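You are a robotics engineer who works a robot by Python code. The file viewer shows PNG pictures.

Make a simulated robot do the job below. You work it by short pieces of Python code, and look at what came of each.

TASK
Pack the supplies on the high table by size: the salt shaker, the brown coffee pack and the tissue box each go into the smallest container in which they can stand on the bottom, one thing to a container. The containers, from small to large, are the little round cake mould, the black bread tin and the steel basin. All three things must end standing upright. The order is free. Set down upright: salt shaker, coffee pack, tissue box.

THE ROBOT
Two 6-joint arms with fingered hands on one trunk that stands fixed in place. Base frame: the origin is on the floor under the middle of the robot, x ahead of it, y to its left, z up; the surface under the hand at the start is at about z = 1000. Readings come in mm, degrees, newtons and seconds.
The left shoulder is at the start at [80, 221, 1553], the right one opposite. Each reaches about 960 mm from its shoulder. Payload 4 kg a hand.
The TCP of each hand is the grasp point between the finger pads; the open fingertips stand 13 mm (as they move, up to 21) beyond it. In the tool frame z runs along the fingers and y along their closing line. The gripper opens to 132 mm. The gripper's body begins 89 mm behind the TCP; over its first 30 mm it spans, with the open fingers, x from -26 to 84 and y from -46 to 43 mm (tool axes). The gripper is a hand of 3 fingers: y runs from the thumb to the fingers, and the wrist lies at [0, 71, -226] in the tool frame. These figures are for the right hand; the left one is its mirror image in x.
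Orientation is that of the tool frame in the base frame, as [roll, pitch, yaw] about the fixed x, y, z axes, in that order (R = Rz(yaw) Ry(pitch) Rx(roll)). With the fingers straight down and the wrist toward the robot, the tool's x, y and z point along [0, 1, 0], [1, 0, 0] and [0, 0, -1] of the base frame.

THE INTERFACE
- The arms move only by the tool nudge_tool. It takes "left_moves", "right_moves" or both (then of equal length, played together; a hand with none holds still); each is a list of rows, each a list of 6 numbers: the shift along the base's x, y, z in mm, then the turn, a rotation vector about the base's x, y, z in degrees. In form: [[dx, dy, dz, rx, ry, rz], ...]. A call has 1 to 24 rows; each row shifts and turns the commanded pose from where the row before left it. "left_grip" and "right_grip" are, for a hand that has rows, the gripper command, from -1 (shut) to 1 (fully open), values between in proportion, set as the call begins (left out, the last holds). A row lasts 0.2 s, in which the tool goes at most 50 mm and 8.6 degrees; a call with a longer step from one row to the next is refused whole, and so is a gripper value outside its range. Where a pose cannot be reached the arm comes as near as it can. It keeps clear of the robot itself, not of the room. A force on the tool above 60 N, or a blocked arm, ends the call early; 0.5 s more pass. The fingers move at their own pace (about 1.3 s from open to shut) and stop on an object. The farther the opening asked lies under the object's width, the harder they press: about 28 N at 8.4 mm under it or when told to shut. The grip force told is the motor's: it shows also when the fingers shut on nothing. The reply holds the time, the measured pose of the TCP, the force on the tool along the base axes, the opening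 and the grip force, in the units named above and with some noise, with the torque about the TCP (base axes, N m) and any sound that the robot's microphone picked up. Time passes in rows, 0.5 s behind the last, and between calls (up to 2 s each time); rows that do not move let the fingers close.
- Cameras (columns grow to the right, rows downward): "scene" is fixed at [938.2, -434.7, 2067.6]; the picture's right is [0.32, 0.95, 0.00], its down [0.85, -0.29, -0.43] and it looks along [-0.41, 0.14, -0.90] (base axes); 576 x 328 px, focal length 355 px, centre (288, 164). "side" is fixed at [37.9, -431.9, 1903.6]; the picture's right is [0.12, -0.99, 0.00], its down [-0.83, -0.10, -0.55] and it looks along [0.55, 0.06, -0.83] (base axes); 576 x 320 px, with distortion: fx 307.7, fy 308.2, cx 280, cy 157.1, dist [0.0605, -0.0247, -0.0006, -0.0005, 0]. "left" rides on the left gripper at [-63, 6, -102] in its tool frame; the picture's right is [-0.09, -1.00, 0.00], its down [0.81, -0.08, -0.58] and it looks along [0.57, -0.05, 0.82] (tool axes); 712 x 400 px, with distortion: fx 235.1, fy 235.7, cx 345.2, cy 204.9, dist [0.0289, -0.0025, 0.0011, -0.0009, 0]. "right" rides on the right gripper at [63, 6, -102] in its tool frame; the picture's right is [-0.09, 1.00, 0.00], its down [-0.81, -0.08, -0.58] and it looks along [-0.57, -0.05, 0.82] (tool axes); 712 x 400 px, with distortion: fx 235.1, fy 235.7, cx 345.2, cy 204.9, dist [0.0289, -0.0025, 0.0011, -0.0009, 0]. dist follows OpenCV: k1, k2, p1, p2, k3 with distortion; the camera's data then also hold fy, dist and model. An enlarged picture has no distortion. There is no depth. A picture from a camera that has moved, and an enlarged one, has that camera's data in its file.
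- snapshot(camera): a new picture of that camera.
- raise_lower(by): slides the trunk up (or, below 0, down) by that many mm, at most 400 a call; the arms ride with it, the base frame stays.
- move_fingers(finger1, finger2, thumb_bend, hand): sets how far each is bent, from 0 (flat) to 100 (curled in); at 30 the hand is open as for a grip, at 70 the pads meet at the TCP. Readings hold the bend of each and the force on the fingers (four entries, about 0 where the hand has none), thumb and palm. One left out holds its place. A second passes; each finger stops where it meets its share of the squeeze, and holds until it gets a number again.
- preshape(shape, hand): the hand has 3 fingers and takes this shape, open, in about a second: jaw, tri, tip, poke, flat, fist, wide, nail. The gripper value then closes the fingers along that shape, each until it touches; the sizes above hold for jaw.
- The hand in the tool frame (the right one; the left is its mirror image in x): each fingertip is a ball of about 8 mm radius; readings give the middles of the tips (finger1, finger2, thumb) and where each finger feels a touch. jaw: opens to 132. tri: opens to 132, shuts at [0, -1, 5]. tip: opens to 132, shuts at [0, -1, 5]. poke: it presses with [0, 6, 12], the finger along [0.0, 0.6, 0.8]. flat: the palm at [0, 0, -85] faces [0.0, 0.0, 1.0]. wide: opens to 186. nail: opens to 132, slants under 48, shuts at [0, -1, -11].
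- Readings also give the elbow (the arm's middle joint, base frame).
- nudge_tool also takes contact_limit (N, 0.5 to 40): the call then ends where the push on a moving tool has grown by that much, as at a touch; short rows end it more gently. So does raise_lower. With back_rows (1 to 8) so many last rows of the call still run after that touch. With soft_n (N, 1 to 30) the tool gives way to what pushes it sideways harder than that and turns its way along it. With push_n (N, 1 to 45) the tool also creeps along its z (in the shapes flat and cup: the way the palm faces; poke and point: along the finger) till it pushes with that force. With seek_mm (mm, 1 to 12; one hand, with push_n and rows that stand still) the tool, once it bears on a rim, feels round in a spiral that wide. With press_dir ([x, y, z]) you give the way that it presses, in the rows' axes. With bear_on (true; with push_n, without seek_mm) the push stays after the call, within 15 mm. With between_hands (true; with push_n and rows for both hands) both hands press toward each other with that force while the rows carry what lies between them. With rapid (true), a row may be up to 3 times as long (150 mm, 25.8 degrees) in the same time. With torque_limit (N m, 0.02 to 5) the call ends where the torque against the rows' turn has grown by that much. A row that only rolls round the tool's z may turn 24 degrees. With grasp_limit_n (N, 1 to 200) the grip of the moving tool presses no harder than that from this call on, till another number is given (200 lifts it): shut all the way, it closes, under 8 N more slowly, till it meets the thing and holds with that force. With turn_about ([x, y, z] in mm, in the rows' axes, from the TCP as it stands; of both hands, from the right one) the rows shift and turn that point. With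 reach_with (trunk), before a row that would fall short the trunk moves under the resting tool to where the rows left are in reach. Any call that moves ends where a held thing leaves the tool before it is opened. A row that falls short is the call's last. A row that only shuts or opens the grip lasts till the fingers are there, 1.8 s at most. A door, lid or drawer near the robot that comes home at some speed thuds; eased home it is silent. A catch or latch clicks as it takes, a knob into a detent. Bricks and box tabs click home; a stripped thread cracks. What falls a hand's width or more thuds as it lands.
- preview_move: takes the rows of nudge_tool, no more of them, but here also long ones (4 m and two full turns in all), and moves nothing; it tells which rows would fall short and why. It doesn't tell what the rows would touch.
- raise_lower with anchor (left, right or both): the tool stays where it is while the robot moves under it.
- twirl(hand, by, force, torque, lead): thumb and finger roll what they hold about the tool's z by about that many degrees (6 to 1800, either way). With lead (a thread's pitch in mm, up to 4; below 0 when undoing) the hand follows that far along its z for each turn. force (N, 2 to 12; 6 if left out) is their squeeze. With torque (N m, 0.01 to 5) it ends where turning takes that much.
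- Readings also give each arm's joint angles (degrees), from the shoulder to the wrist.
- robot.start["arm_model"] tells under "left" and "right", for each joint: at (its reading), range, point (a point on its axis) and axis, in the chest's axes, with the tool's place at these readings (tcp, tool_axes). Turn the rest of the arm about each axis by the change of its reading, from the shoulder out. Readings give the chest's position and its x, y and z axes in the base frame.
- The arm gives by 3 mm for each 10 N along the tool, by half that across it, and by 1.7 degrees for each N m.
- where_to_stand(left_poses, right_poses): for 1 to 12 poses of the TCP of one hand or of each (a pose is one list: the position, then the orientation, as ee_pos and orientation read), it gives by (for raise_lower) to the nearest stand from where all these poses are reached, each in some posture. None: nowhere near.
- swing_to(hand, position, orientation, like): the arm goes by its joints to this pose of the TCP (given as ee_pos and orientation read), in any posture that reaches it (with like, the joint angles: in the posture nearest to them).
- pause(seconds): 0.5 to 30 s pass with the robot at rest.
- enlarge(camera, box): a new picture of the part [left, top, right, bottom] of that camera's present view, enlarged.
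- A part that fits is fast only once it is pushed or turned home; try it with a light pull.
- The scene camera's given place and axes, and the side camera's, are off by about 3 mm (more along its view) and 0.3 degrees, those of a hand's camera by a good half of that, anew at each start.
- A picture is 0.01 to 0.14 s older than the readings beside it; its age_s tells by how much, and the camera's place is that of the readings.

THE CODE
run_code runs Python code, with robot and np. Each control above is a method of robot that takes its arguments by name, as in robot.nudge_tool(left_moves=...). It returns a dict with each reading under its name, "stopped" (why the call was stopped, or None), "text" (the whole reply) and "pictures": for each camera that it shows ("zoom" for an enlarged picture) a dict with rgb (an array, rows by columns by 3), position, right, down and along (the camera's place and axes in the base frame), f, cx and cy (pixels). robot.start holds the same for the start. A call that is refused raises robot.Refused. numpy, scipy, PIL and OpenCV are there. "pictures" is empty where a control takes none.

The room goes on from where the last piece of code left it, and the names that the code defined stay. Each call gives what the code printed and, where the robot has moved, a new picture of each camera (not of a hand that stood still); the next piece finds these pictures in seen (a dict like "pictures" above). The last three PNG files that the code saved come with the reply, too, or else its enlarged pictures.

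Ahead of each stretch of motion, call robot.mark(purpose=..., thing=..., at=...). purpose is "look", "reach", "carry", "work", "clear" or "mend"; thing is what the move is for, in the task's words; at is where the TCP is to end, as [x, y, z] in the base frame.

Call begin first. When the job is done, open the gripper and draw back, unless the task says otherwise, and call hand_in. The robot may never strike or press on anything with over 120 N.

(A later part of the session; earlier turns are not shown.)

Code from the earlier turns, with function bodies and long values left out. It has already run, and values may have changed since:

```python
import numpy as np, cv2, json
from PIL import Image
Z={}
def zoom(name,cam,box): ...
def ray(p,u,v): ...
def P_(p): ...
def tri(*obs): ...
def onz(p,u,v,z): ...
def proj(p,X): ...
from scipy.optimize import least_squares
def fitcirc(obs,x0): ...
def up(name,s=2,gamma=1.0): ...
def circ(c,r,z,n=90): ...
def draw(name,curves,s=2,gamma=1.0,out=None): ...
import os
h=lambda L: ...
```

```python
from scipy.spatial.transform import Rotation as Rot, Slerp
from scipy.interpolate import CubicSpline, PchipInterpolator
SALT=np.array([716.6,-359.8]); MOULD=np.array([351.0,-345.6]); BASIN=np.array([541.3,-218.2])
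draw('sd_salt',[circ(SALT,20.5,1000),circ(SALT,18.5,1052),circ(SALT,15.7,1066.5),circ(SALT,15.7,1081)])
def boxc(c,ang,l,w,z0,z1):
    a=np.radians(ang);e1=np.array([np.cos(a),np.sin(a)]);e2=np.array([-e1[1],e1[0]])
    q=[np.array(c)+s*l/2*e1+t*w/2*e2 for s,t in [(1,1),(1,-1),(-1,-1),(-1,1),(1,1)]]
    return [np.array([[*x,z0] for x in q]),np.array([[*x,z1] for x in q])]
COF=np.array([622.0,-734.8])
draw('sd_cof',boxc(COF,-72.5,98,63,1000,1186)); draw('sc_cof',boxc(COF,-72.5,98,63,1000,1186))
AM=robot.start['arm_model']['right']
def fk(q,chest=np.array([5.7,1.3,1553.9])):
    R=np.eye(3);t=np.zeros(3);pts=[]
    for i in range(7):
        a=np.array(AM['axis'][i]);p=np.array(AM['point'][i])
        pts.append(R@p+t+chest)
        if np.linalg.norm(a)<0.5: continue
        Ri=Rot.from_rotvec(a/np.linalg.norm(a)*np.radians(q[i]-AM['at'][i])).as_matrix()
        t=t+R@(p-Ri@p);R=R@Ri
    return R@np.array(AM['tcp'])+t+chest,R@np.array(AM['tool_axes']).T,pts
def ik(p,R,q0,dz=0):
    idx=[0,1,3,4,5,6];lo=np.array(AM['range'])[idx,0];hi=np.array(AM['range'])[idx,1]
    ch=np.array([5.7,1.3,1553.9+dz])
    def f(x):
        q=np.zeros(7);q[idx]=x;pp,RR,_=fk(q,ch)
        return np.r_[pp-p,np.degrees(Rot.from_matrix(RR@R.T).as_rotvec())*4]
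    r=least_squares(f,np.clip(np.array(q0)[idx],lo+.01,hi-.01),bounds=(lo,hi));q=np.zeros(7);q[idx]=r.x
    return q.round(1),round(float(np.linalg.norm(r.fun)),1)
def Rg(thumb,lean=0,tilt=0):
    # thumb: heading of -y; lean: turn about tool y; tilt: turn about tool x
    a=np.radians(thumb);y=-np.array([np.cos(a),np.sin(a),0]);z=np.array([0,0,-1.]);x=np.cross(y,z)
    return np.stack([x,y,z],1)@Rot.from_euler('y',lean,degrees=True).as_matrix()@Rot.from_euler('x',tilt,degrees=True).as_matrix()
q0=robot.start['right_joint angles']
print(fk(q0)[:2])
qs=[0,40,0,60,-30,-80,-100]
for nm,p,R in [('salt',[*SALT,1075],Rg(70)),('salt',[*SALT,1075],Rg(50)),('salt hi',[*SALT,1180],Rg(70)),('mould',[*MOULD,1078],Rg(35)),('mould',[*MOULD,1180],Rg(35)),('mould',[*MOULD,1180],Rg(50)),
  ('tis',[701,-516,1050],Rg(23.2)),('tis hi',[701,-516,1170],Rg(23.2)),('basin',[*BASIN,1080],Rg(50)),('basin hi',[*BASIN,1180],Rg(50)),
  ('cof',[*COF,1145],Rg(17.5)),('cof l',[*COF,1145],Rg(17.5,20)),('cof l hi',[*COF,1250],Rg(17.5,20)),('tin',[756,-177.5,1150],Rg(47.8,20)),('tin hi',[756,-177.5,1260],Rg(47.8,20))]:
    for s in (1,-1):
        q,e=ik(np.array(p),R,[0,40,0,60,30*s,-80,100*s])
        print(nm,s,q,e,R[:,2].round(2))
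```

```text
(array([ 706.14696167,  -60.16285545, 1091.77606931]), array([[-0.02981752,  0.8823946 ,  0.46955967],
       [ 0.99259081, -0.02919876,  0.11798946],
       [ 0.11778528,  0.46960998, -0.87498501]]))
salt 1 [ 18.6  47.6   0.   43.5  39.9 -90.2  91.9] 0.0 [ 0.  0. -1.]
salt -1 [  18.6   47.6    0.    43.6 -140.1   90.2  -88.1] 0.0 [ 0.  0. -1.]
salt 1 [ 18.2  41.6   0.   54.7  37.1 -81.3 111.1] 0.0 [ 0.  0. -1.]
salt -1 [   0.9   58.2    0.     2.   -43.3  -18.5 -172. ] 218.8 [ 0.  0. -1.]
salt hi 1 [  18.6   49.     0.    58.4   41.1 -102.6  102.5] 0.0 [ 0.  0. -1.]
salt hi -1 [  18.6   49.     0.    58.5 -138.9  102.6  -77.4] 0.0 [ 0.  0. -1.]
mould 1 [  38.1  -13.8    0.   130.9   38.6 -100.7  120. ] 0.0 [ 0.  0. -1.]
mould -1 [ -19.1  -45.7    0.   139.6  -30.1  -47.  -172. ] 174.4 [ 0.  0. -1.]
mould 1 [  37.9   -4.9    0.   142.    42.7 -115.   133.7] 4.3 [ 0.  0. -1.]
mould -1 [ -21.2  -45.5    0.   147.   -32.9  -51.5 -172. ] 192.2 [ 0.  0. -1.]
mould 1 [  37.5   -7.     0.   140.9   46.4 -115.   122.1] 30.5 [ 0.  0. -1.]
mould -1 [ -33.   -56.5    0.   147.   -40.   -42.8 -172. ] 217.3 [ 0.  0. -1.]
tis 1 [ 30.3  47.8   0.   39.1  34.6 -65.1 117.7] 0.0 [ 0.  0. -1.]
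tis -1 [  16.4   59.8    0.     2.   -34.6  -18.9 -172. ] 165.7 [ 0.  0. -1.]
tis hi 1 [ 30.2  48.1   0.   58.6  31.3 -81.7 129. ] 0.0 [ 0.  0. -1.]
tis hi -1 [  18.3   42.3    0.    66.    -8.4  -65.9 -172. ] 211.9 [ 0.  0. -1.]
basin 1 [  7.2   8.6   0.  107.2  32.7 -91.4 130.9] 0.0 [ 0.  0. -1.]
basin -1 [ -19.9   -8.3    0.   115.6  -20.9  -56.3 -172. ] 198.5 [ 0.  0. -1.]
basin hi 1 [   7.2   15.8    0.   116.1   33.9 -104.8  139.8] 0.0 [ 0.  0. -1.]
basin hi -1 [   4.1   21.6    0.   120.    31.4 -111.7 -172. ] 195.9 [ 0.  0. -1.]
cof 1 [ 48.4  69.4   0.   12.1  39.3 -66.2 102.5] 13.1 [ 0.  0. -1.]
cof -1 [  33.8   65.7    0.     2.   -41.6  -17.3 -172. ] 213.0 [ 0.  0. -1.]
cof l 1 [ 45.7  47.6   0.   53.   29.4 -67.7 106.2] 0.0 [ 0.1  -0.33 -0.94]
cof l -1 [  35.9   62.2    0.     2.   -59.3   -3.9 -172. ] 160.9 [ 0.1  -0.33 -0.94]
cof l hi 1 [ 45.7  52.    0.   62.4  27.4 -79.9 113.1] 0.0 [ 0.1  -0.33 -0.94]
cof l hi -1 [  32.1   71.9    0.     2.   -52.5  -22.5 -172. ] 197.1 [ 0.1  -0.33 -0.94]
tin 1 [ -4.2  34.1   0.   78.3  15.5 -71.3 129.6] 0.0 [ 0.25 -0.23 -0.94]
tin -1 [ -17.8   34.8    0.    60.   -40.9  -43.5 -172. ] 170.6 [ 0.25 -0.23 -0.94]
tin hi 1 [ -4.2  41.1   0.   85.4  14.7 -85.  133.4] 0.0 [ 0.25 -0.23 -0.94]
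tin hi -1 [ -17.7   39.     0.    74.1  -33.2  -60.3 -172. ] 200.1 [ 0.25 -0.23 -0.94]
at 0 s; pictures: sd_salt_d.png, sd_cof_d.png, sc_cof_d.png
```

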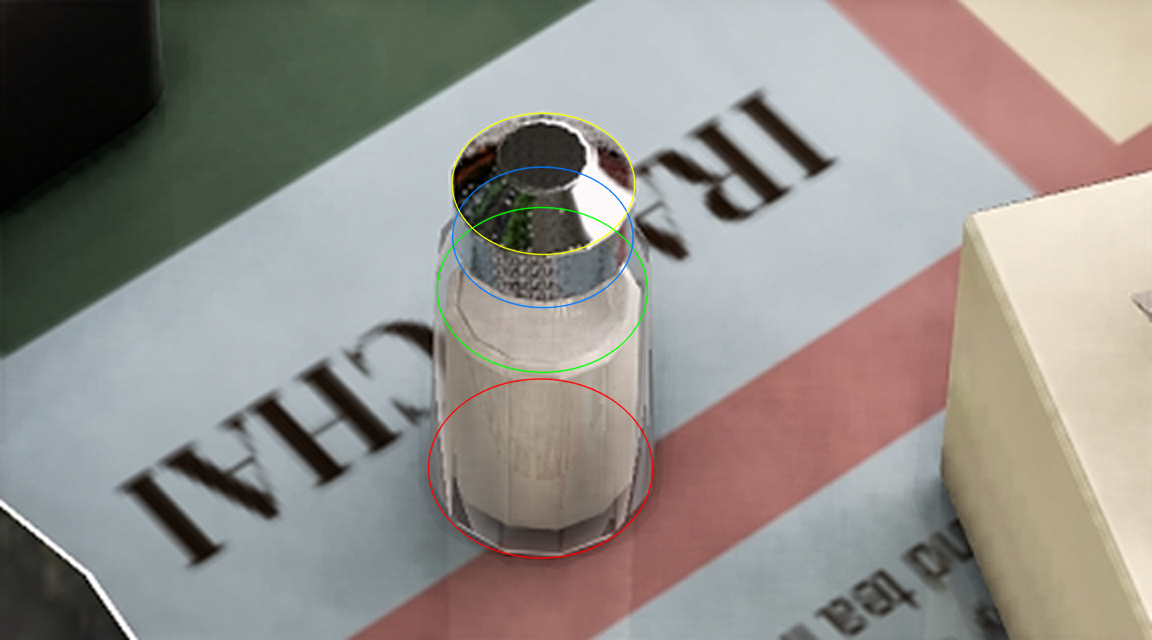

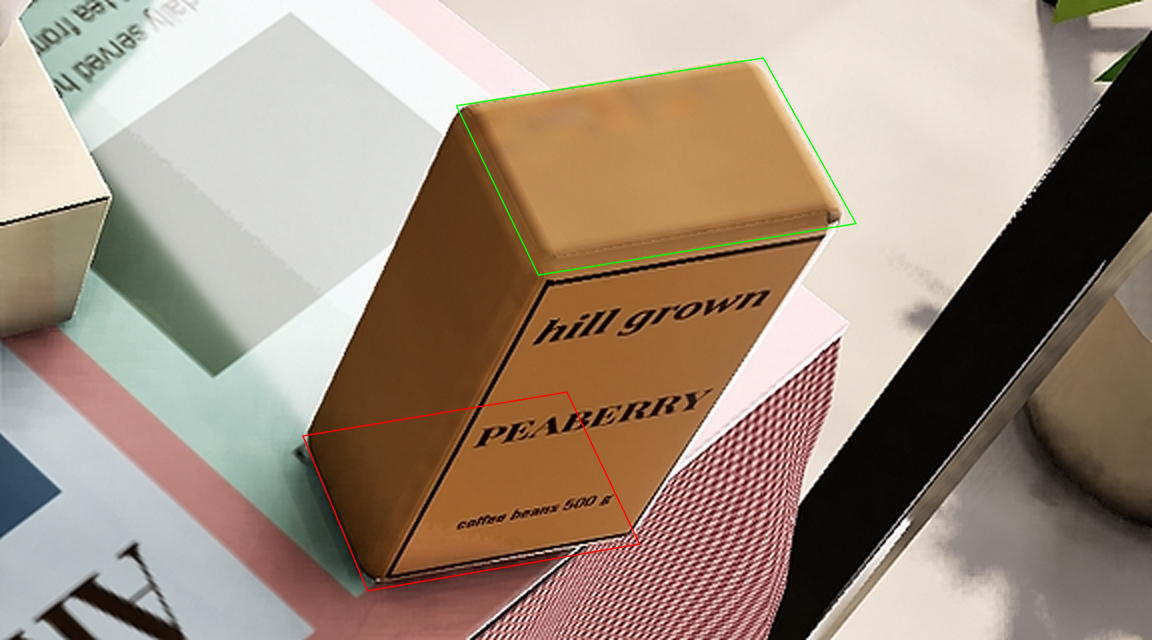

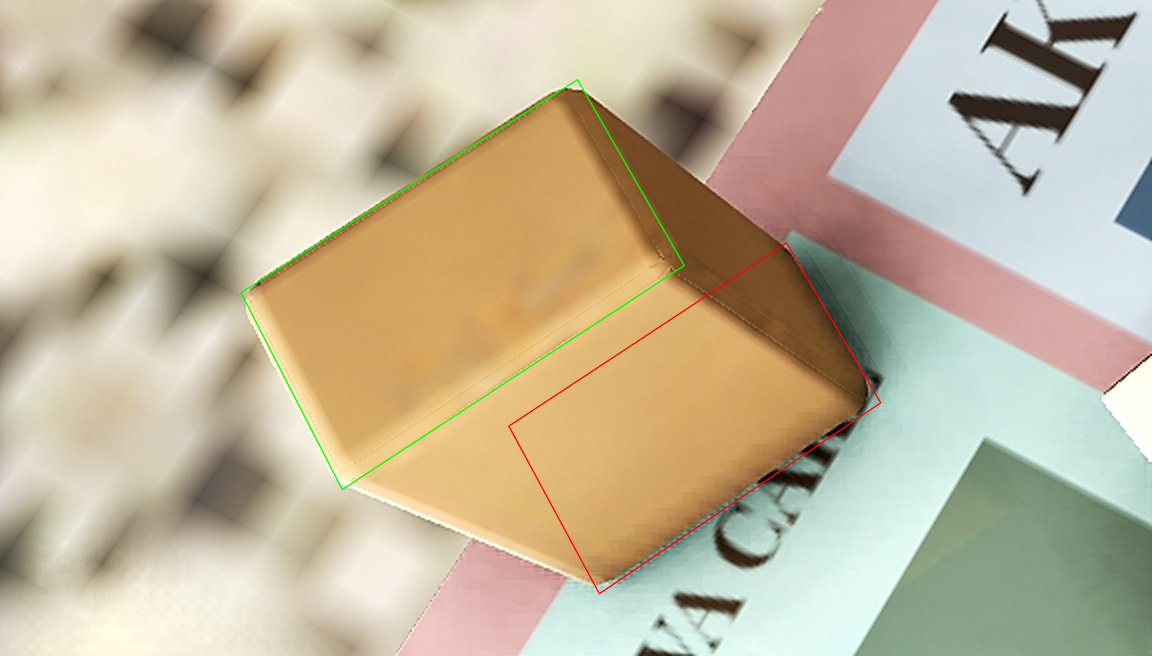

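```python
from math import comb
last=robot.start
def pose(r=None):
    r=r or last
    return np.array(r['right_ee_pos'],float),Rot.from_euler('xyz',r['right_orientation'],degrees=True).as_matrix()
def bez(C,s):
    C=np.array(C,float);n=len(C)-1
    return sum(comb(n,i)*((1-s)**(n-i)*s**i)[:,None]*C[i] for i in range(n+1))
def plan(p0,R0,ctrl,R1,n,rot=(0.0,1.0),ease=(1,1)):
    s=np.linspace(0,1,600);B=bez([p0]+list(ctrl),s)
    L=np.r_[0,np.cumsum(np.linalg.norm(np.diff(B,axis=0),axis=1))]
    t=np.linspace(0,1,1001);v=np.ones_like(t)
    if ease[0]: v*=np.clip(t/0.3,0,1)*0.9+0.1
    if ease[1]: v*=np.clip((1-t)/0.35,0,1)*0.9+0.1
    u=np.r_[0,np.cumsum((v[1:]+v[:-1])/2)];u/=u[-1]
    tt=np.linspace(0,1,n+1);uu=np.interp(tt,t,u)
    P=np.stack([np.interp(uu*L[-1],L,B[:,k]) for k in range(3)],1)
    w=np.clip((tt-rot[0])/(rot[1]-rot[0]),0,1);w=np.interp(w,t,u)
    Rs=Slerp([0,1],Rot.from_matrix([R0,R1]))(np.clip(w,0,1)).as_matrix()
    return P,Rs
def rows_of(P,Rs):
    rows=[list(np.round(np.r_[P[i+1]-P[i],np.degrees(Rot.from_matrix(Rs[i+1]@Rs[i].T).as_rotvec())],3)) for i in range(len(P)-1)]
    a=np.array(rows);print('rows',len(rows),'max step',np.linalg.norm(a[:,:3],axis=1).max().round(1),'max turn',np.linalg.norm(a[:,3:],axis=1).max().round(1))
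    return [[float(x) for x in r] for r in rows]
def check(P,Rs,q=None,half=45):
    q=q if q is not None else last['right_joint angles']
    dz=last['chest position'][2]-1553.9
    for p,R in zip(P,Rs):
        q,e=ik(p,R,q,dz)
        print(p.round(0),'q',q[[0,1,3,4,5,6]],e,'thumb',(p+R@[0,-half,5]).round(0),'fing',(p+R@[0,half,5]).round(0),'elb',fk(q)[2][3].round(0))
def show(r):
    global last
    last=r
    print('stopped:',r['stopped'])
    for k in ['time_s','right_ee_pos','right_orientation','right_force','right_ft_torque','right_grip_width','right_grasp_force','right_bend','right_finger forces','right_fingertips','right_joint angles','chest position']:
        print(' ',k,r.get(k))
    extra=[l for l in r['text'].split('\n') if not l.startswith(('left_','right_','time_s','chest','trunk'))]
    ex2=[l for l in r['text'].split('\n') if l.startswith('right_') and 'touch' in l]
    print(' ',extra,ex2)
p0,R0=pose()
R_salt=Rg(60)
P,Rs=plan(p0,R0,[[712,-59,1215],[716.6,-359.8,1240],[*SALT,1125]],R_salt,22,rot=(0.0,0.97))
rows=rows_of(P,Rs);check(P,Rs)
print(robot.preview_move(right_moves=rows)['text'])
```

```text
rows 22 max step 25.1 max turn 8.1
[ 708.  -59. 1086.] q [ -12.7   37.5   64.8    9.7 -112.9   13.2] 0.0 thumb [ 671.  -57. 1061.] fing [ 751.  -60. 1103.] elb [ 333. -163. 1281.]
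[ 709.  -59. 1090.] q [ -12.7   37.6   65.2   10.3 -113.5   14.8] 0.0 thumb [ 671.  -56. 1065.] fing [ 751.  -61. 1107.] elb [ 334. -163. 1281.]
[ 709.  -60. 1098.] q [ -12.6   38.    65.9   11.5 -114.4   17.7] 0.0 thumb [ 671.  -55. 1073.] fing [ 751.  -63. 1114.] elb [ 335. -163. 1283.]
[ 709.  -62. 1109.] q [ -12.3   38.3   66.7   13.2 -115.    21.7] 2.9 thumb [ 671.  -55. 1085.] fing [ 751.  -69. 1124.] elb [ 337. -164. 1284.]
[ 710.  -68. 1122.] q [ -11.7   38.7   67.6   15.4 -115.    26.9] 9.1 thumb [ 672.  -57. 1099.] fing [ 751.  -78. 1137.] elb [ 340. -166. 1286.]
[ 710.  -77. 1137.] q [ -10.8   39.    68.9   18.1 -115.    33.2] 15.4 thumb [ 674.  -63. 1115.] fing [ 751.  -92. 1151.] elb [ 342. -170. 1288.]
[ 711.  -92. 1152.] q [  -9.3   39.3   70.5   21.2 -115.    40.4] 20.7 thumb [ 676.  -73. 1131.] fing [ 750. -112. 1164.] elb [ 344. -177. 1289.]
[ 711. -112. 1167.] q [  -7.3   39.7   72.    24.5 -115.    48.2] 24.0 thumb [ 679.  -87. 1147.] fing [ 748. -137. 1177.] elb [ 347. -186. 1291.]
[ 712. -134. 1178.] q [  -4.9   40.1   73.1   27.6 -115.    55.7] 24.7 thumb [ 683. -105. 1160.] fing [ 745. -164. 1187.] elb [ 351. -197. 1293.]
[ 713. -158. 1187.] q [  -2.4   40.7   73.7   30.4 -115.    62.7] 22.7 thumb [ 687. -124. 1170.] fing [ 742. -192. 1193.] elb [ 354. -208. 1296.]
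[ 713. -182. 1193.] q [   0.2   41.5   73.9   32.9 -115.    69.2] 18.4 thumb [ 692. -145. 1178.] fing [ 737. -220. 1198.] elb [ 358. -221. 1300.]
[ 714. -207. 1197.] q [   2.9   42.3   73.7   35.1 -115.    75.3] 11.9 thumb [ 697. -167. 1184.] fing [ 733. -248. 1200.] elb [ 361. -234. 1303.]
[ 714. -232. 1199.] q [   5.6   43.2   73.1   36.8 -115.    80.9] 3.4 thumb [ 703. -190. 1187.] fing [ 728. -275. 1200.] elb [ 364. -248. 1308.]
[ 715. -257. 1198.] q [   8.2   43.9   72.    38.1 -113.4   86.2] 0.0 thumb [ 709. -213. 1188.] fing [ 722. -302. 1198.] elb [ 365. -261. 1311.]
[ 715. -282. 1195.] q [  10.7   44.4   70.3   38.9 -110.7   91.1] 0.0 thumb [ 715. -238. 1186.] fing [ 716. -327. 1193.] elb [ 365. -274. 1314.]
[ 716. -306. 1188.] q [  13.1   44.8   68.2   39.3 -107.7   95.2] 0.0 thumb [ 721. -261. 1181.] fing [ 711. -351. 1186.] elb [ 364. -286. 1316.]
[ 716. -325. 1179.] q [  15.    45.2   66.    39.5 -104.6   98.5] 0.0 thumb [ 726. -282. 1173.] fing [ 707. -369. 1176.] elb [ 364. -296. 1318.]
[ 716. -340. 1169.] q [  16.5   45.3   63.7   39.5 -101.6  101. ] 0.0 thumb [ 730. -298. 1163.] fing [ 703. -383. 1165.] elb [ 362. -303. 1318.]
[ 716. -351. 1157.] q [ 17.5  45.3  61.6  39.4 -98.7 103.1] 0.0 thumb [ 734. -309. 1151.] fing [ 700. -392. 1152.] elb [ 361. -308. 1318.]
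[ 717. -356. 1145.] q [ 18.1  45.2  59.9  39.2 -96.1 104.7] 0.0 thumb [ 736. -316. 1140.] fing [ 697. -397. 1141.] elb [ 359. -311. 1318.]
[ 717. -359. 1136.] q [ 18.4  45.   58.6  39.1 -94.1 105.9] 0.0 thumb [ 738. -319. 1131.] fing [ 695. -399. 1131.] elb [ 358. -312. 1317.]
[ 717. -360. 1129.] q [ 18.5  44.8  57.8  39.  -92.7 106.6] 0.0 thumb [ 739. -321. 1124.] fing [ 694. -399. 1124.] elb [ 357. -312. 1316.]
[ 717. -360. 1125.] q [ 18.5  44.7  57.3  39.  -92.1 106.6] 0.0 thumb [ 739. -321. 1120.] fing [ 694. -399. 1120.] elb [ 357. -312. 1315.]
right hand would fall short: row 3, 4, 5, 6, 7, 8, 9 (row 3: joint 5 at its end (1 is at the shoulder); short by 7.0 mm and 2.0 degrees; another posture of the arm reaches the last pose; with reach_with the robot looks for a place from which the rows are in reach)
right fingertips at the last pose, as now bent (base frame): [[688.0, -432.0, 1120.0], [668.0, -420.0, 1120.0], [753.0, -297.0, 1121.0]]
at 0 s; pictures: scene, side
```

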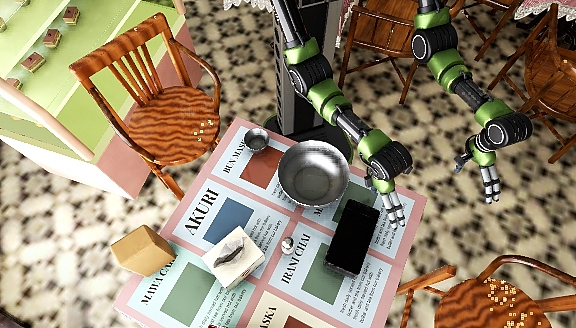

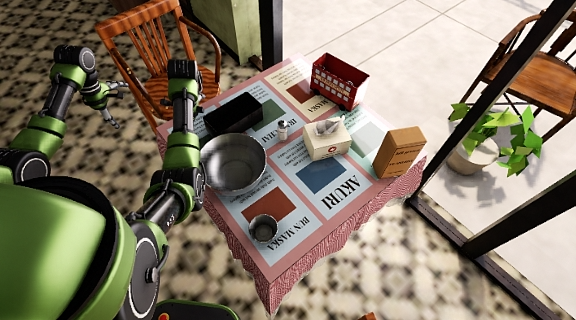

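```python
def split(R):
    z=R[:,2];ax=np.cross([0,0,-1.],z);s=np.linalg.norm(ax)
    rv=ax/s*np.arctan2(s,-z[2]) if s>1e-9 else np.zeros(3)
    Rv=Rot.from_rotvec(-rv).as_matrix()@R
    return rv,np.degrees(np.arctan2(-Rv[1,1],-Rv[0,1]))
def prof(ease=(1,1),a=0.3,b=0.35):
    t=np.linspace(0,1,1001);v=np.ones_like(t)
    if ease[0]: v*=np.clip(t/a,0,1)*0.9+0.1
    if ease[1]: v*=np.clip((1-t)/b,0,1)*0.9+0.1
    u=np.r_[0,np.cumsum((v[1:]+v[:-1])/2)];u/=u[-1]
    return lambda x:np.interp(np.clip(x,0,1),t,u)
def plan2(p0,R0,ctrl,R1,n,yaw=(0,1),lean=(0,1),ease=(1,1)):
    s=np.linspace(0,1,600);B=bez([p0]+list(ctrl),s)
    L=np.r_[0,np.cumsum(np.linalg.norm(np.diff(B,axis=0),axis=1))]
    tt=np.linspace(0,1,n+1);uu=prof(ease)(tt)
    P=np.stack([np.interp(uu*L[-1],L,B[:,k]) for k in range(3)],1)
    l0,a0=split(R0);l1,a1=split(R1);da=(a1-a0+180)%360-180
    f=prof((1,1),0.2,0.25)
    wy=f((tt-yaw[0])/(yaw[1]-yaw[0]));wl=f((tt-lean[0])/(lean[1]-lean[0]))
    Rs=np.array([Rot.from_rotvec(l0*(1-b)+l1*b).as_matrix()@Rg(a0+da*a) for a,b in zip(wy,wl)])
    return P,Rs
P,Rs=plan2(p0,R0,[[722,-59,1190],[716.6,-359.8,1215],[*SALT,1125]],R_salt,21,yaw=(0,0.95),lean=(0.33,0.97))
rows=rows_of(P,Rs);check(P,Rs,half=55)
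print(robot.preview_move(right_moves=rows)['text'])
```

```text
rows 21 max step 24.6 max turn 8.0
[ 708.  -59. 1086.] q [ -12.7   37.5   64.8    9.7 -112.9   13.2] 0.0 thumb [ 662.  -57. 1056.] fing [ 759.  -60. 1107.] elb [ 333. -163. 1281.]
[ 709.  -59. 1090.] q [ -12.5   37.6   65.2   10.7 -113.3   14.8] 0.0 thumb [ 663.  -55. 1061.] fing [ 760.  -62. 1111.] elb [ 334. -164. 1281.]
[ 710.  -60. 1098.] q [ -12.    37.7   66.2   13.  -113.9   17.9] 0.0 thumb [ 664.  -53. 1069.] fing [ 761.  -66. 1118.] elb [ 335. -166. 1282.]
[ 711.  -64. 1109.] q [ -11.1   37.7   67.7   16.3 -114.5   22.6] 0.0 thumb [ 665.  -52. 1080.] fing [ 762.  -74. 1128.] elb [ 335. -170. 1282.]
[ 713.  -72. 1121.] q [  -9.6   37.6   69.8   20.7 -114.9   28.7] 0.0 thumb [ 668.  -54. 1094.] fing [ 762.  -88. 1139.] elb [ 336. -177. 1281.]
[ 714.  -84. 1134.] q [  -7.6   37.2   72.3   25.4 -115.    35.4] 0.0 thumb [ 671.  -60. 1109.] fing [ 761. -108. 1150.] elb [ 336. -186. 1279.]
[ 715. -102. 1147.] q [  -5.1   36.7   74.7   29.9 -114.8   41.7] 0.0 thumb [ 675.  -72. 1124.] fing [ 760. -132. 1160.] elb [ 335. -197. 1277.]
[ 716. -124. 1157.] q [  -2.3   36.2   77.    34.2 -114.3   47.6] 0.0 thumb [ 680.  -88. 1137.] fing [ 757. -159. 1169.] elb [ 333. -210. 1275.]
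[ 717. -147. 1166.] q [   0.6   36.1   78.1   38.  -113.6   53.5] 0.0 thumb [ 684. -106. 1149.] fing [ 754. -187. 1174.] elb [ 333. -223. 1275.]
[ 717. -171. 1172.] q [   3.3   36.5   78.2   41.3 -112.9   59.6] 0.0 thumb [ 689. -125. 1159.] fing [ 749. -216. 1176.] elb [ 334. -235. 1276.]
[ 718. -195. 1176.] q [   5.9   37.4   77.3   43.9 -112.1   65.9] 0.0 thumb [ 695. -146. 1167.] fing [ 744. -244. 1177.] elb [ 338. -246. 1280.]
[ 718. -220. 1179.] q [   8.4   38.4   76.1   45.8 -111.    72. ] 0.0 thumb [ 700. -168. 1172.] fing [ 738. -271. 1177.] elb [ 341. -258. 1285.]
[ 718. -244. 1180.] q [  10.7   39.3   74.6   47.  -109.5   77.9] 0.0 thumb [ 707. -190. 1176.] fing [ 732. -298. 1175.] elb [ 343. -269. 1289.]
[ 718. -269. 1179.] q [  12.9   40.2   72.9   47.4 -107.6   83.4] 0.0 thumb [ 713. -214. 1177.] fing [ 724. -323. 1172.] elb [ 345. -280. 1293.]
[ 717. -293. 1176.] q [  14.9   41.1   70.9   47.2 -105.4   88.6] 0.0 thumb [ 720. -238. 1175.] fing [ 717. -348. 1168.] elb [ 347. -291. 1298.]
[ 717. -315. 1171.] q [  16.6   41.8   68.9   46.3 -102.7   93.7] 0.0 thumb [ 727. -260. 1170.] fing [ 709. -369. 1162.] elb [ 348. -299. 1301.]
[ 717. -332. 1164.] q [  17.7   42.5   66.7   44.8 -100.    98.3] 0.0 thumb [ 733. -279. 1162.] fing [ 702. -385. 1155.] elb [ 349. -305. 1304.]
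[ 717. -346. 1155.] q [ 18.3  43.4  64.   43.  -97.6 101.9] 0.0 thumb [ 738. -294. 1152.] fing [ 697. -396. 1147.] elb [ 352. -309. 1309.]
[ 717. -354. 1145.] q [ 18.6  44.1  61.4  41.2 -95.4 104.5] 0.0 thumb [ 741. -305. 1142.] fing [ 693. -403. 1138.] elb [ 354. -312. 1312.]
[ 717. -358. 1136.] q [ 18.6  44.5  59.4  39.8 -93.7 106.2] 0.0 thumb [ 743. -310. 1131.] fing [ 690. -406. 1130.] elb [ 356. -312. 1314.]
[ 717. -360. 1129.] q [ 18.5  44.7  58.   39.1 -92.5 106.9] 0.0 thumb [ 744. -312. 1124.] fing [ 689. -407. 1124.] elb [ 357. -312. 1315.]
[ 717. -360. 1125.] q [ 18.5  44.7  57.3  39.  -92.1 106.6] 0.0 thumb [ 744. -312. 1120.] fing [ 689. -407. 1120.] elb [ 357. -312. 1315.]
every row is in reach
right fingertips at the last pose, as now bent (base frame): [[688.0, -432.0, 1121.0], [668.0, -420.0, 1121.0], [753.0, -297.0, 1121.0]]
at 0 s; pictures: scene, side
```

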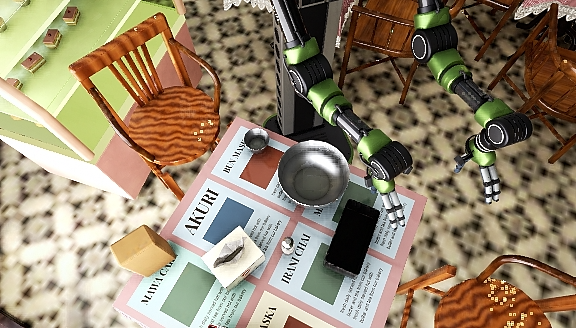

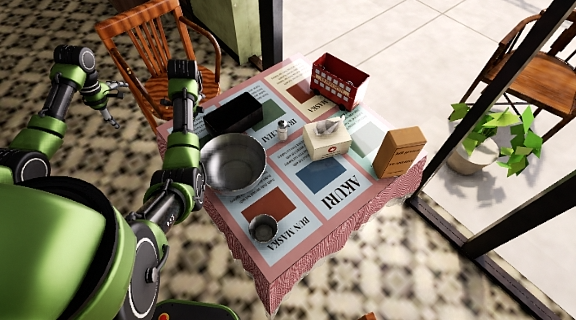

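```python
robot.mark(purpose="reach",thing="salt shaker",at=[716.6,-359.8,1074])
r=robot.nudge_tool(right_moves=rows,right_grip=0.0);show(r)
cmdP,cmdR=P[-1],Rs[-1]
```

```text
stopped: None
  time_s 5.5
  right_ee_pos [715.0, -360.2, 1126.0]
  right_orientation [-180.0, -0.2, -29.8]
  right_force [0.1, -0.6, -0.5]
  right_ft_torque [0.01, 0.0, 0.01]
  right_grip_width 64.8
  right_grasp_force 0.1
  right_bend [50.0, 50.0, 50.0]
  right_finger forces [0.0, 0.1, 0.0, 0.1, 0.0, 0.0]
  right_fingertips [[12.1, 40.0, 4.8], [-12.3, 38.7, 4.9], [0.6, -42.3, 3.9]]
  right_joint angles [18.7, 43.7, 0.0, 60.2, 39.2, -93.4, 107.1]
  chest position [5.5, -0.4, 1552.9]
  ["right joints allow a turn about the tool's z of: [60.0, -50.0]"] []
at 6 s; pictures: scene, right, side
```

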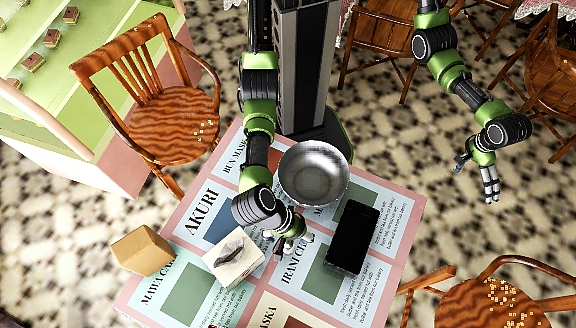

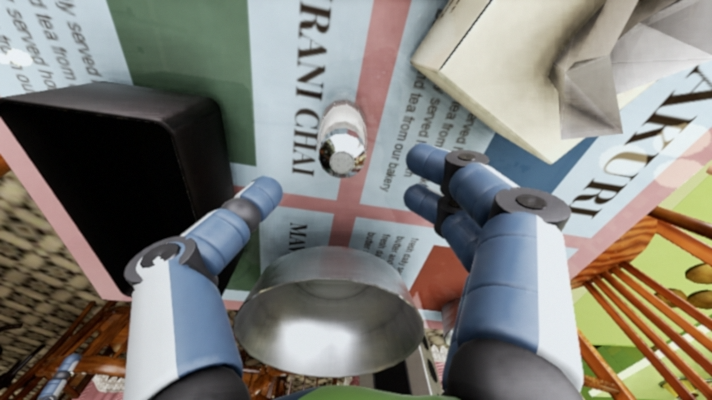

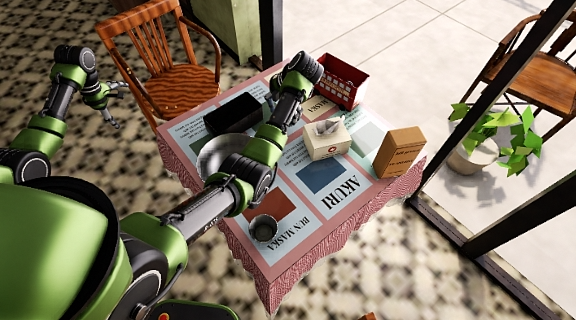

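```python
Z['h1']=seen['right']
zoom('h_salt','right',[240,80,460,220])
draw('h_salt',[circ(SALT,20.5,1000),circ(SALT,7.8,1089),circ(SALT,15.7,1067),circ(SALT,15.7,1081)])
os.remove('h_salt.png')
TIS=np.array([701.2,-516.2])
draw('h1',boxc(TIS,-66.8,133,108.5,1000,1074)+[circ(BASIN,109,1089),circ(BASIN,99,1042)]+boxc([756,-177.4],-42.2,198,96,1000,1075))
```

```text
h_salt {'position': array([ 767.5, -395.8, 1227.6]), 'right': array([-5.748e-01, -8.183e-01,  1.000e-04]), 'down': array([-0.6708,  0.4713,  0.5726]), 'along': array([-0.4685,  0.3291, -0.8199]), 'f': 673.0, 'cx': 341.9, 'cy': 354.4, 'age_s': 0.02, 'rgb': (398, 712, 3)}
at 6 s; pictures: h_salt_d.png, h1_d.png
```

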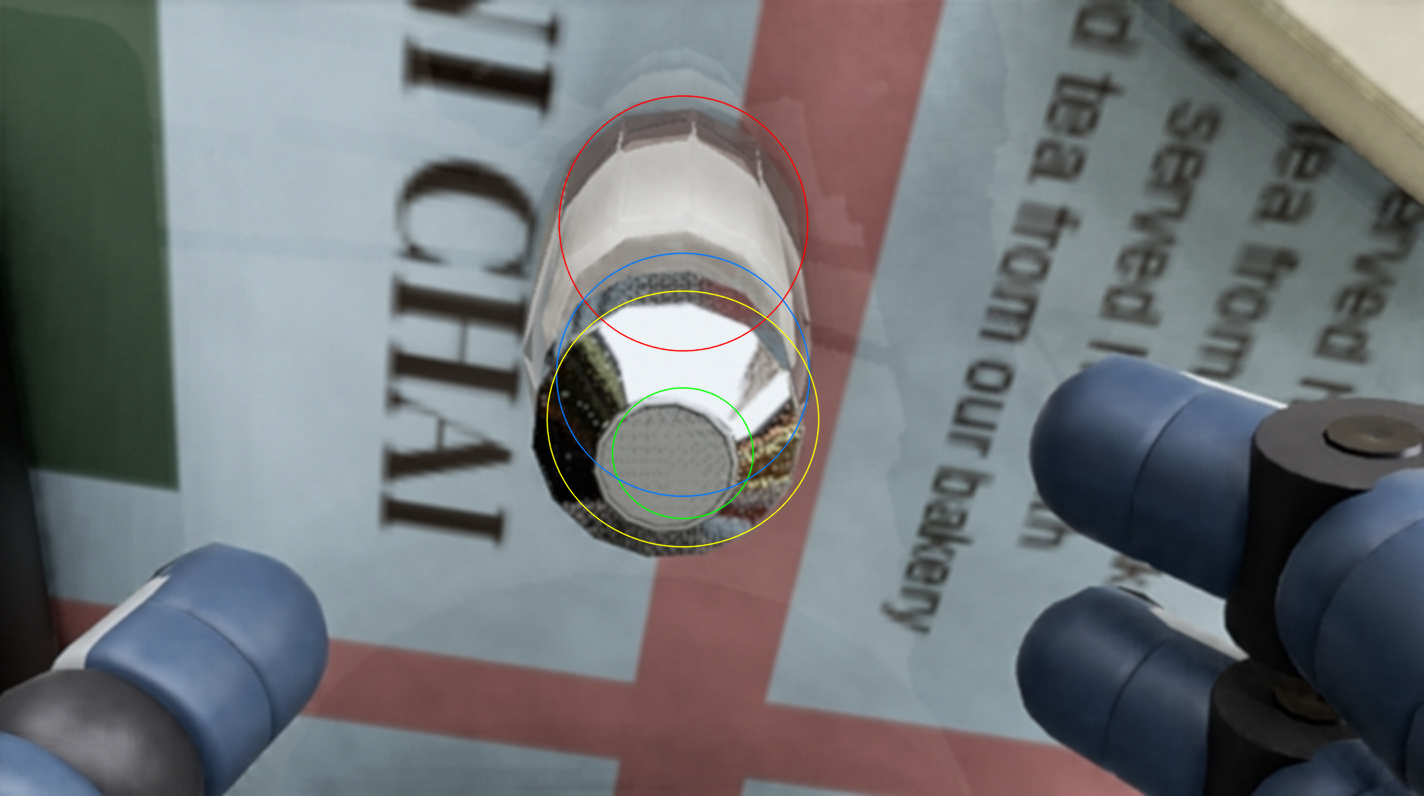

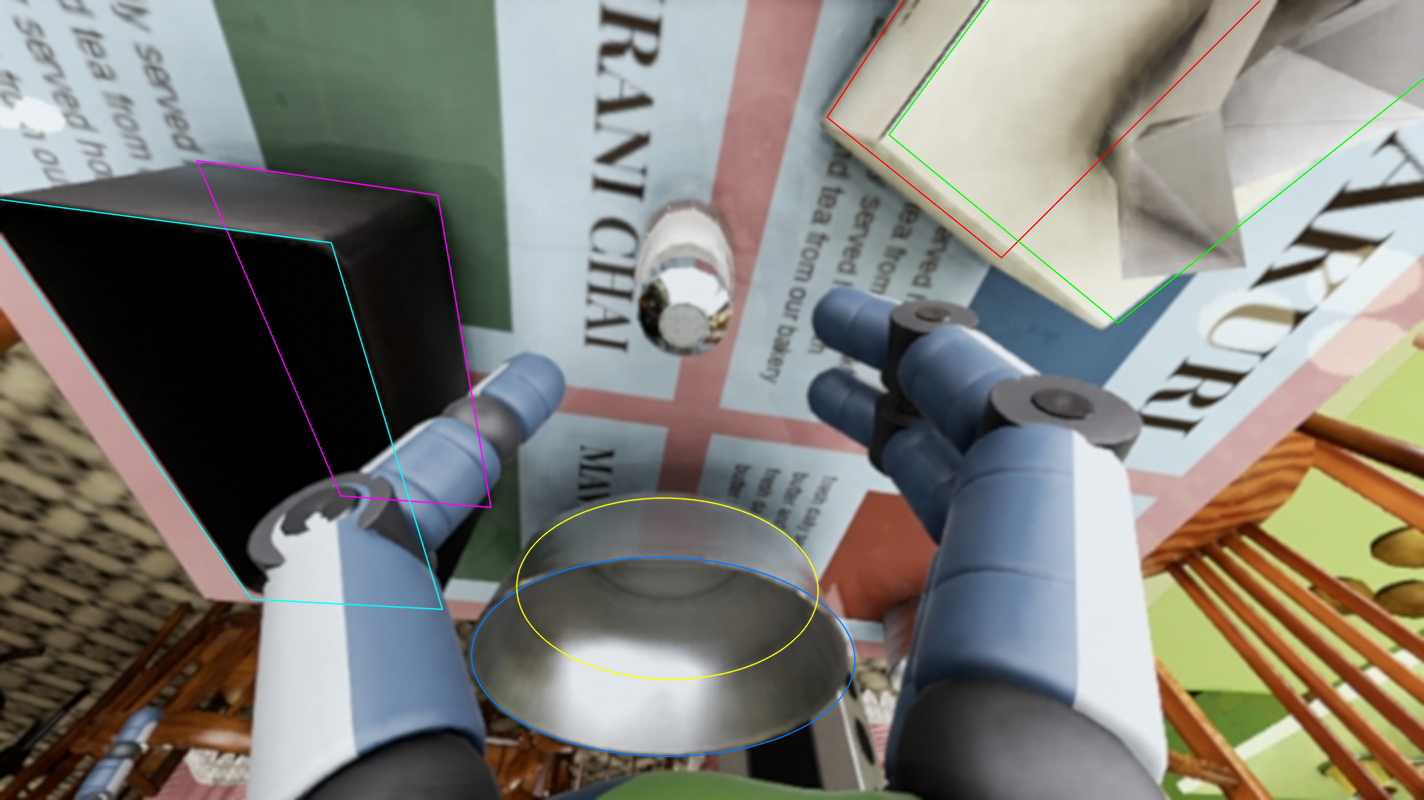

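```python
s_h=onz('h_salt',333.3,232.3,1089);print(s_h)
S2=0.7*s_h[:2]+0.3*SALT
p0,R0=pose()
tgt=np.array([*S2,1078.0])-R_salt[:,1]*0.8
P,Rs=plan2(p0,R_salt,[[tgt[0],tgt[1],1105],tgt],R_salt,6)
rows=rows_of(P,Rs)
r=robot.nudge_tool(right_moves=rows);show(r)
if r['stopped'] is None and np.linalg.norm(pose()[0]-tgt)<3.5:
    r=robot.nudge_tool(right_moves=[[0]*6],right_grip=-1,grasp_limit_n=12);show(r)
print(tgt)
```

```text
[ 716.6 -357.7 1089. ]
rows 6 max step 11.3 max turn 0.0
stopped: None
  time_s 7.3
  right_ee_pos [717.8, -359.3, 1078.2]
  right_orientation [-180.0, -0.1, -29.8]
  right_force [-1.1, -0.5, -0.6]
  right_ft_torque [-0.02, 0.02, 0.0]
  right_grip_width 64.8
  right_grasp_force 0.0
  right_bend [50.0, 50.0, 50.0]
  right_finger forces [0.0, 0.0, 0.0, 0.0, 0.0, 0.0]
  right_fingertips [[12.1, 40.0, 4.8], [-12.3, 38.7, 4.9], [0.6, -42.3, 3.9]]
  right_joint angles [18.4, 43.4, 0.0, 52.8, 39.1, -87.2, 102.5]
  chest position [5.6, -0.4, 1552.9]
  ["right joints allow a turn about the tool's z of: [60.0, -30.0]"] []
stopped: None
  time_s 9.6
  right_ee_pos [717.9, -359.3, 1077.7]
  right_orientation [-180.0, -0.1, -29.8]
  right_force [0.0, 0.4, 0.1]
  right_ft_torque [0.01, 0.0, 0.04]
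  right_grip_width 26.4
  right_grasp_force 8.3
  right_bend [63.0, 63.0, 61.0]
  right_finger forces [3.3, 4.0, 0.1, 0.1, 7.5, 0.1]
  right_fingertips [[11.9, 18.7, 4.6], [-11.7, 20.6, 5.3], [0.1, -21.2, 2.7]]
  right_joint angles [18.4, 43.4, 0.0, 52.8, 39.1, -87.2, 102.5]
  chest position [5.9, -0.4, 1552.9]
  ["right joints allow a turn about the tool's z of: [60.0, -30.0]"] ['right_touch: [[8.0, 14.0, 4.5], [-8.7, 14.5, 4.7], [-1.4, -14.4, 2.8]]']
[ 717.         -357.63717968 1078.        ]
at 10 s; pictures: scene, right, side
```

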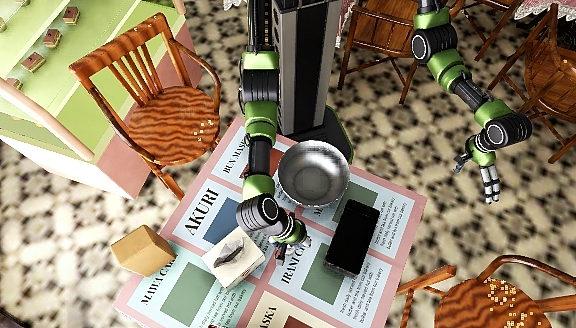

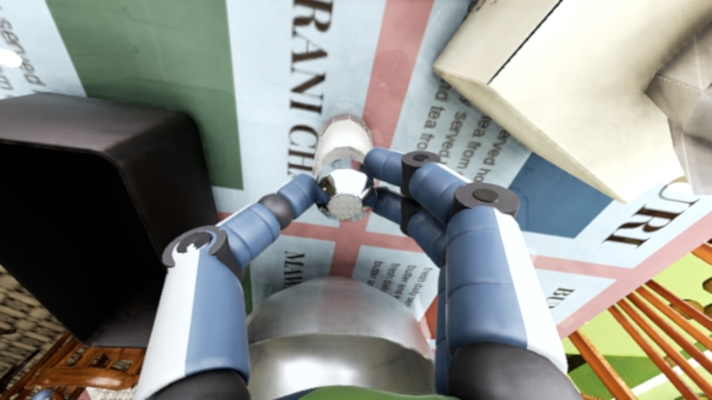

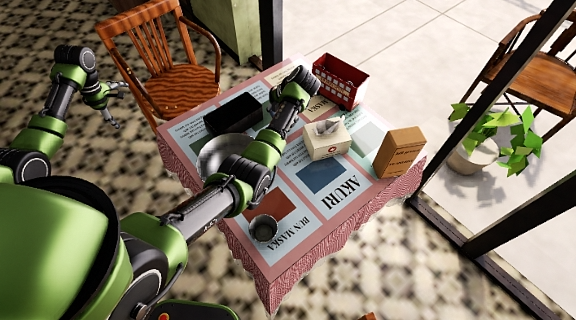

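```python
zoom('h_salt2','right',[260,100,440,240])
p0,R0=pose()
sc=p0+R0@[0,0.8,0]
draw('h_salt2',[circ(sc,20.5,1000),circ(sc,7.8,1089),circ(sc,15.7,1081)]);os.remove('h_salt2.png')
R_m=Rg(25)
tg=np.array([MOULD[0],MOULD[1]+1.0,1137])
P,Rs=plan2(p0,R_salt,[[p0[0],p0[1],1190],[640,-400,1190],[440,-400,1185],[tg[0],tg[1],1185],tg],R_m,18,yaw=(0.15,0.9))
rows=rows_of(P,Rs);check(P,Rs,half=20)
print([round(float(np.linalg.norm(p[:2]-BASIN)-109-20)) for p in P])
print(robot.preview_move(right_moves=rows)['text'])
```

```text
h_salt2 {'position': array([ 770.3, -394.7, 1179. ]), 'right': array([-5.767e-01, -8.170e-01,  4.000e-04]), 'down': array([-0.6693,  0.4728,  0.5731]), 'along': array([-0.4684,  0.3303, -0.8194]), 'f': 671.8, 'cx': 342.0, 'cy': 297.7, 'age_s': 0.042, 'rgb': (398, 712, 3)}
rows 18 max step 35.2 max turn 3.3
[ 718. -359. 1078.] q [ 18.4  44.6  49.8  39.1 -86.2 101.8] 0.0 thumb [ 728. -342. 1073.] fing [ 708. -377. 1073.] elb [ 356. -312. 1315.]
[ 718. -359. 1084.] q [ 18.4  44.5  51.   39.  -87.  102.5] 0.0 thumb [ 728. -342. 1079.] fing [ 708. -377. 1079.] elb [ 356. -311. 1314.]
[ 717. -360. 1096.] q [ 18.5  44.4  53.3  39.  -88.8 103.8] 0.0 thumb [ 727. -342. 1091.] fing [ 707. -377. 1091.] elb [ 355. -312. 1314.]
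[ 713. -361. 1114.] q [ 18.7  43.9  57.1  39.  -91.4 105.9] 0.0 thumb [ 723. -344. 1109.] fing [ 703. -379. 1109.] elb [ 353. -312. 1311.]
[ 703. -365. 1136.] q [ 19.3  42.5  63.4  39.  -94.8 109.4] 0.0 thumb [ 713. -348. 1131.] fing [ 693. -382. 1131.] elb [ 346. -313. 1304.]
[ 682. -370. 1155.] q [ 20.4  39.5  72.2  39.2 -98.6 113.9] 0.0 thumb [ 693. -354. 1150.] fing [ 671. -387. 1150.] elb [ 332. -313. 1290.]
[ 650. -376. 1169.] q [  22.    35.3   82.1   39.4 -102.1  118.8] 0.0 thumb [ 662. -360. 1164.] fing [ 638. -392. 1164.] elb [ 311. -313. 1271.]
[ 616. -380. 1176.] q [  23.6   30.9   91.2   39.5 -104.8  122.9] 0.0 thumb [ 629. -365. 1171.] fing [ 603. -395. 1171.] elb [ 287. -310. 1253.]
[ 581. -382. 1180.] q [  25.3   26.4   99.5   39.6 -107.   126.5] 0.0 thumb [ 595. -367. 1175.] fing [ 568. -397. 1175.] elb [ 263. -306. 1236.]
[ 546. -382. 1182.] q [  27.    22.   107.2   39.6 -108.7  129.7] 0.0 thumb [ 561. -368. 1177.] fing [ 532. -396. 1177.] elb [ 238. -300. 1221.]
[ 511. -381. 1183.] q [  28.7   17.5  114.3   39.5 -110.   132.4] 0.0 thumb [ 526. -368. 1178.] fing [ 496. -394. 1178.] elb [ 212. -291. 1208.]
[ 476. -377. 1181.] q [  30.5   12.9  121.    39.3 -110.9  134.7] 0.0 thumb [ 492. -365. 1176.] fing [ 460. -389. 1176.] elb [ 185. -281. 1198.]
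[ 441. -372. 1179.] q [  32.4    8.   127.3   39.  -111.3  136.4] 0.0 thumb [ 458. -361. 1174.] fing [ 425. -383. 1174.] elb [ 157. -268. 1188.]
[ 411. -366. 1175.] q [  34.     3.3  132.5   38.3 -111.   137.7] 0.0 thumb [ 428. -356. 1170.] fing [ 394. -376. 1170.] elb [ 131. -253. 1182.]
[ 387. -359. 1170.] q [  35.2   -1.1  136.5   37.5 -110.1  138.3] 0.0 thumb [ 404. -350. 1165.] fing [ 369. -368. 1165.] elb [ 107. -238. 1179.]
[ 368. -352. 1162.] q [  36.1   -5.   139.1   36.7 -108.7  138. ] 0.0 thumb [ 386. -344. 1157.] fing [ 350. -361. 1157.] elb [  86. -223. 1177.]
[ 356. -347. 1153.] q [  36.6   -8.2  140.2   36.1 -106.9  137. ] 0.0 thumb [ 374. -339. 1148.] fing [ 338. -356. 1148.] elb [  69. -210. 1178.]
[ 352. -345. 1143.] q [  36.8  -10.1  140.    35.8 -105.2  135.6] 0.0 thumb [ 370. -337. 1138.] fing [ 333. -353. 1138.] elb [  59. -203. 1178.]
[ 351. -345. 1137.] q [  36.8  -10.8  139.5   35.6 -104.2  134.8] 0.0 thumb [ 369. -336. 1132.] fing [ 333. -353. 1132.] elb [  55. -200. 1179.]
[97, 97, 97, 95, 89, 78, 63, 49, 40, 35, 36, 43, 54, 68, 80, 90, 97, 99, 99]
every row is in reach
right fingertips at the last pose, as now bent (base frame): [[338.0, -363.0, 1132.0], [327.0, -342.0, 1132.0], [369.0, -335.0, 1134.0]]
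at 10 s; pictures: scene, side, h_salt2_d.png
```

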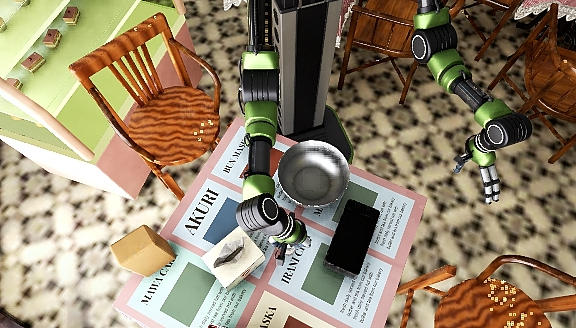

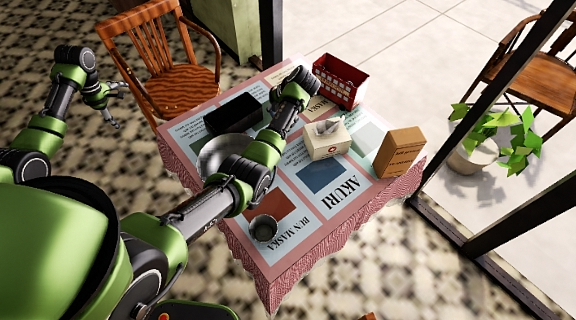

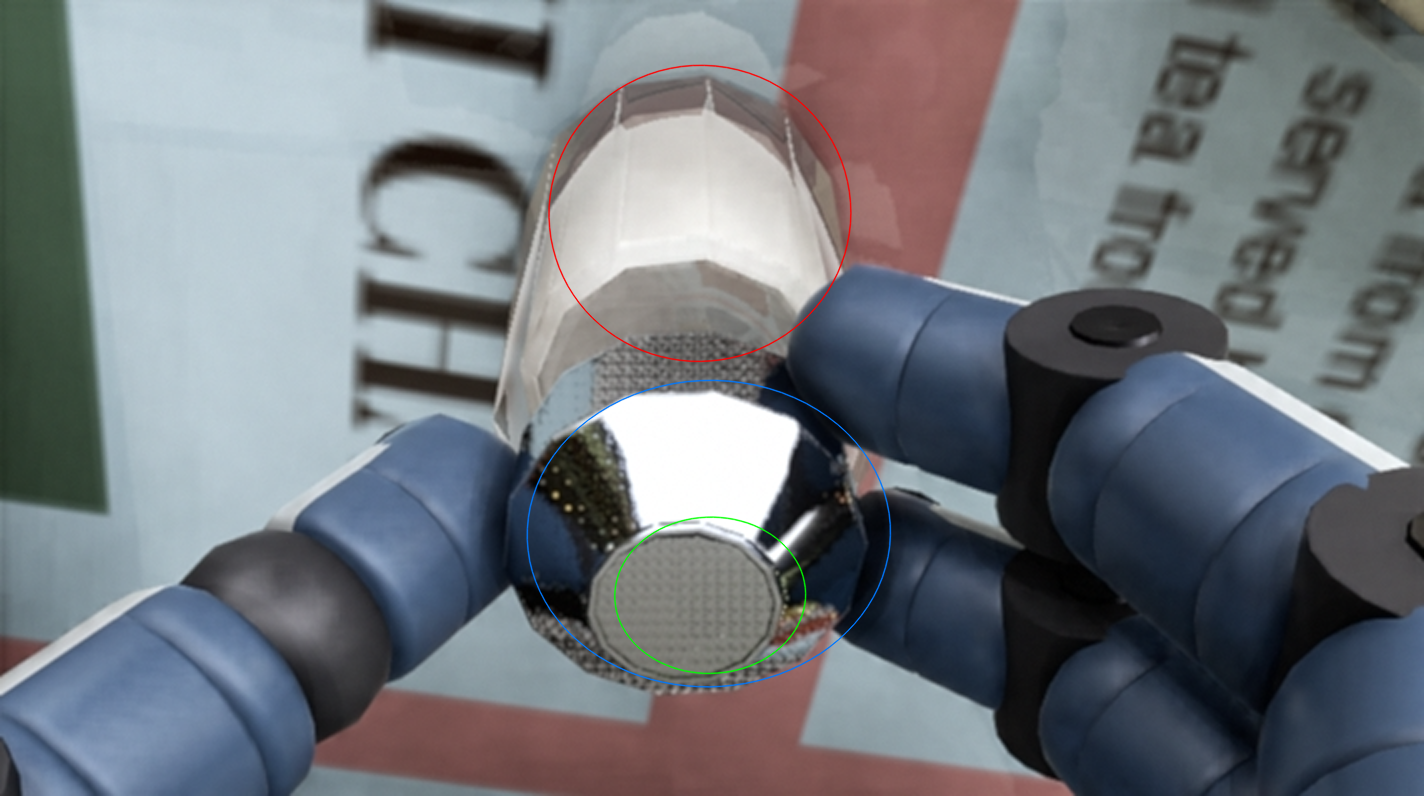

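```python
robot.mark(purpose="carry",thing="salt shaker",at=[351,-345,1081])
r=robot.nudge_tool(right_moves=rows);show(r)
```

```text
stopped: None
  time_s 14.0
  right_ee_pos [349.2, -344.2, 1138.7]
  right_orientation [179.9, 0.1, -64.9]
  right_force [-0.1, 0.6, -1.6]
  right_ft_torque [0.0, 0.03, -0.01]
  right_grip_width 25.4
  right_grasp_force 12.2
  right_bend [64.0, 63.0, 62.0]
  right_finger forces [5.2, 5.8, 0.0, 0.0, 10.3, 0.1]
  right_fingertips [[11.9, 18.7, 4.6], [-11.7, 20.6, 5.3], [0.1, -21.2, 2.7]]
  right_joint angles [37.2, -11.0, 0.0, 140.2, 36.1, -104.7, 135.0]
  chest position [3.7, -0.0, 1552.8]
  ["right joints allow a turn about the tool's z of: [40.0, -20.0]"] ['right_touch: [[8.3, 14.2, 6.0], [-9.1, 15.4, 5.1], [-1.4, -14.8, 3.3]]']
at 14 s; pictures: scene, right, side
```

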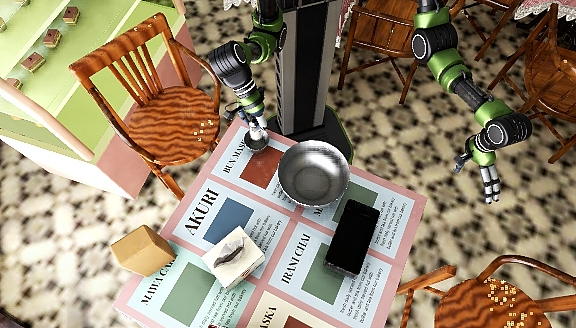

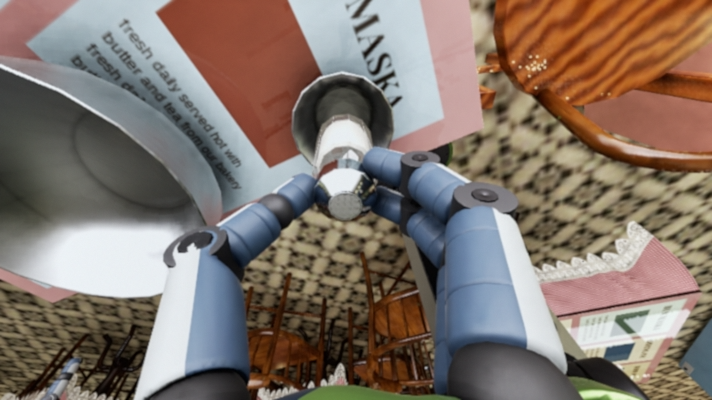

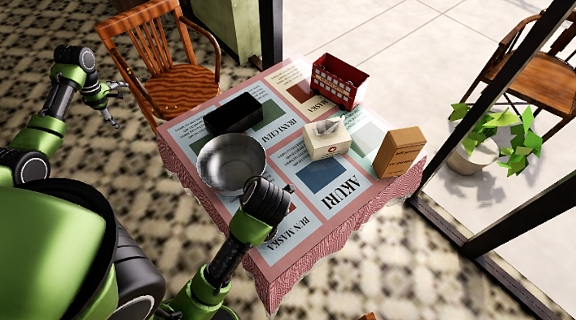

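```python
zoom('h_m','right',[250,55,440,225])
p0,R0=pose()
sc=p0+R0@[-1,-1.2,0]
draw('h_m',[circ(MOULD,42.4,1046.3),circ(MOULD,30,1003),circ(sc,20.5,p0[2]-78),circ(sc,15.7,p0[2]+3)]);os.remove('h_m.png')
zoom('sc_m','scene',[210,100,306,160])
draw('sc_m',[circ(MOULD,42.4,1046.3),circ(MOULD,30,1003),circ(sc,20.5,p0[2]-78),circ(sc,15.7,p0[2]+3)]);os.remove('sc_m.png')
```

```text
h_m {'position': array([ 371.3, -403.2, 1239.1]), 'right': array([-0.9407, -0.3393,  0.0018]), 'down': array([-0.2761,  0.7685,  0.5772]), 'along': array([-0.1972,  0.5425, -0.8166]), 'f': 555.9, 'cx': 356.2, 'cy': 350.2, 'age_s': 0.029, 'rgb': (398, 712, 3)}
sc_m {'position': array([ 938.2, -434.7, 2067.6]), 'right': array([0.3221, 0.9467, 0.    ]), 'down': array([ 0.8526, -0.2901, -0.4347]), 'along': array([-0.4115,  0.14  , -0.9006]), 'f': 1938.7, 'cx': 452.0, 'cy': 349.9, 'age_s': 0.054, 'rgb': (328, 576, 3)}
at 14 s; pictures: h_m_d.png, sc_m_d.png
```

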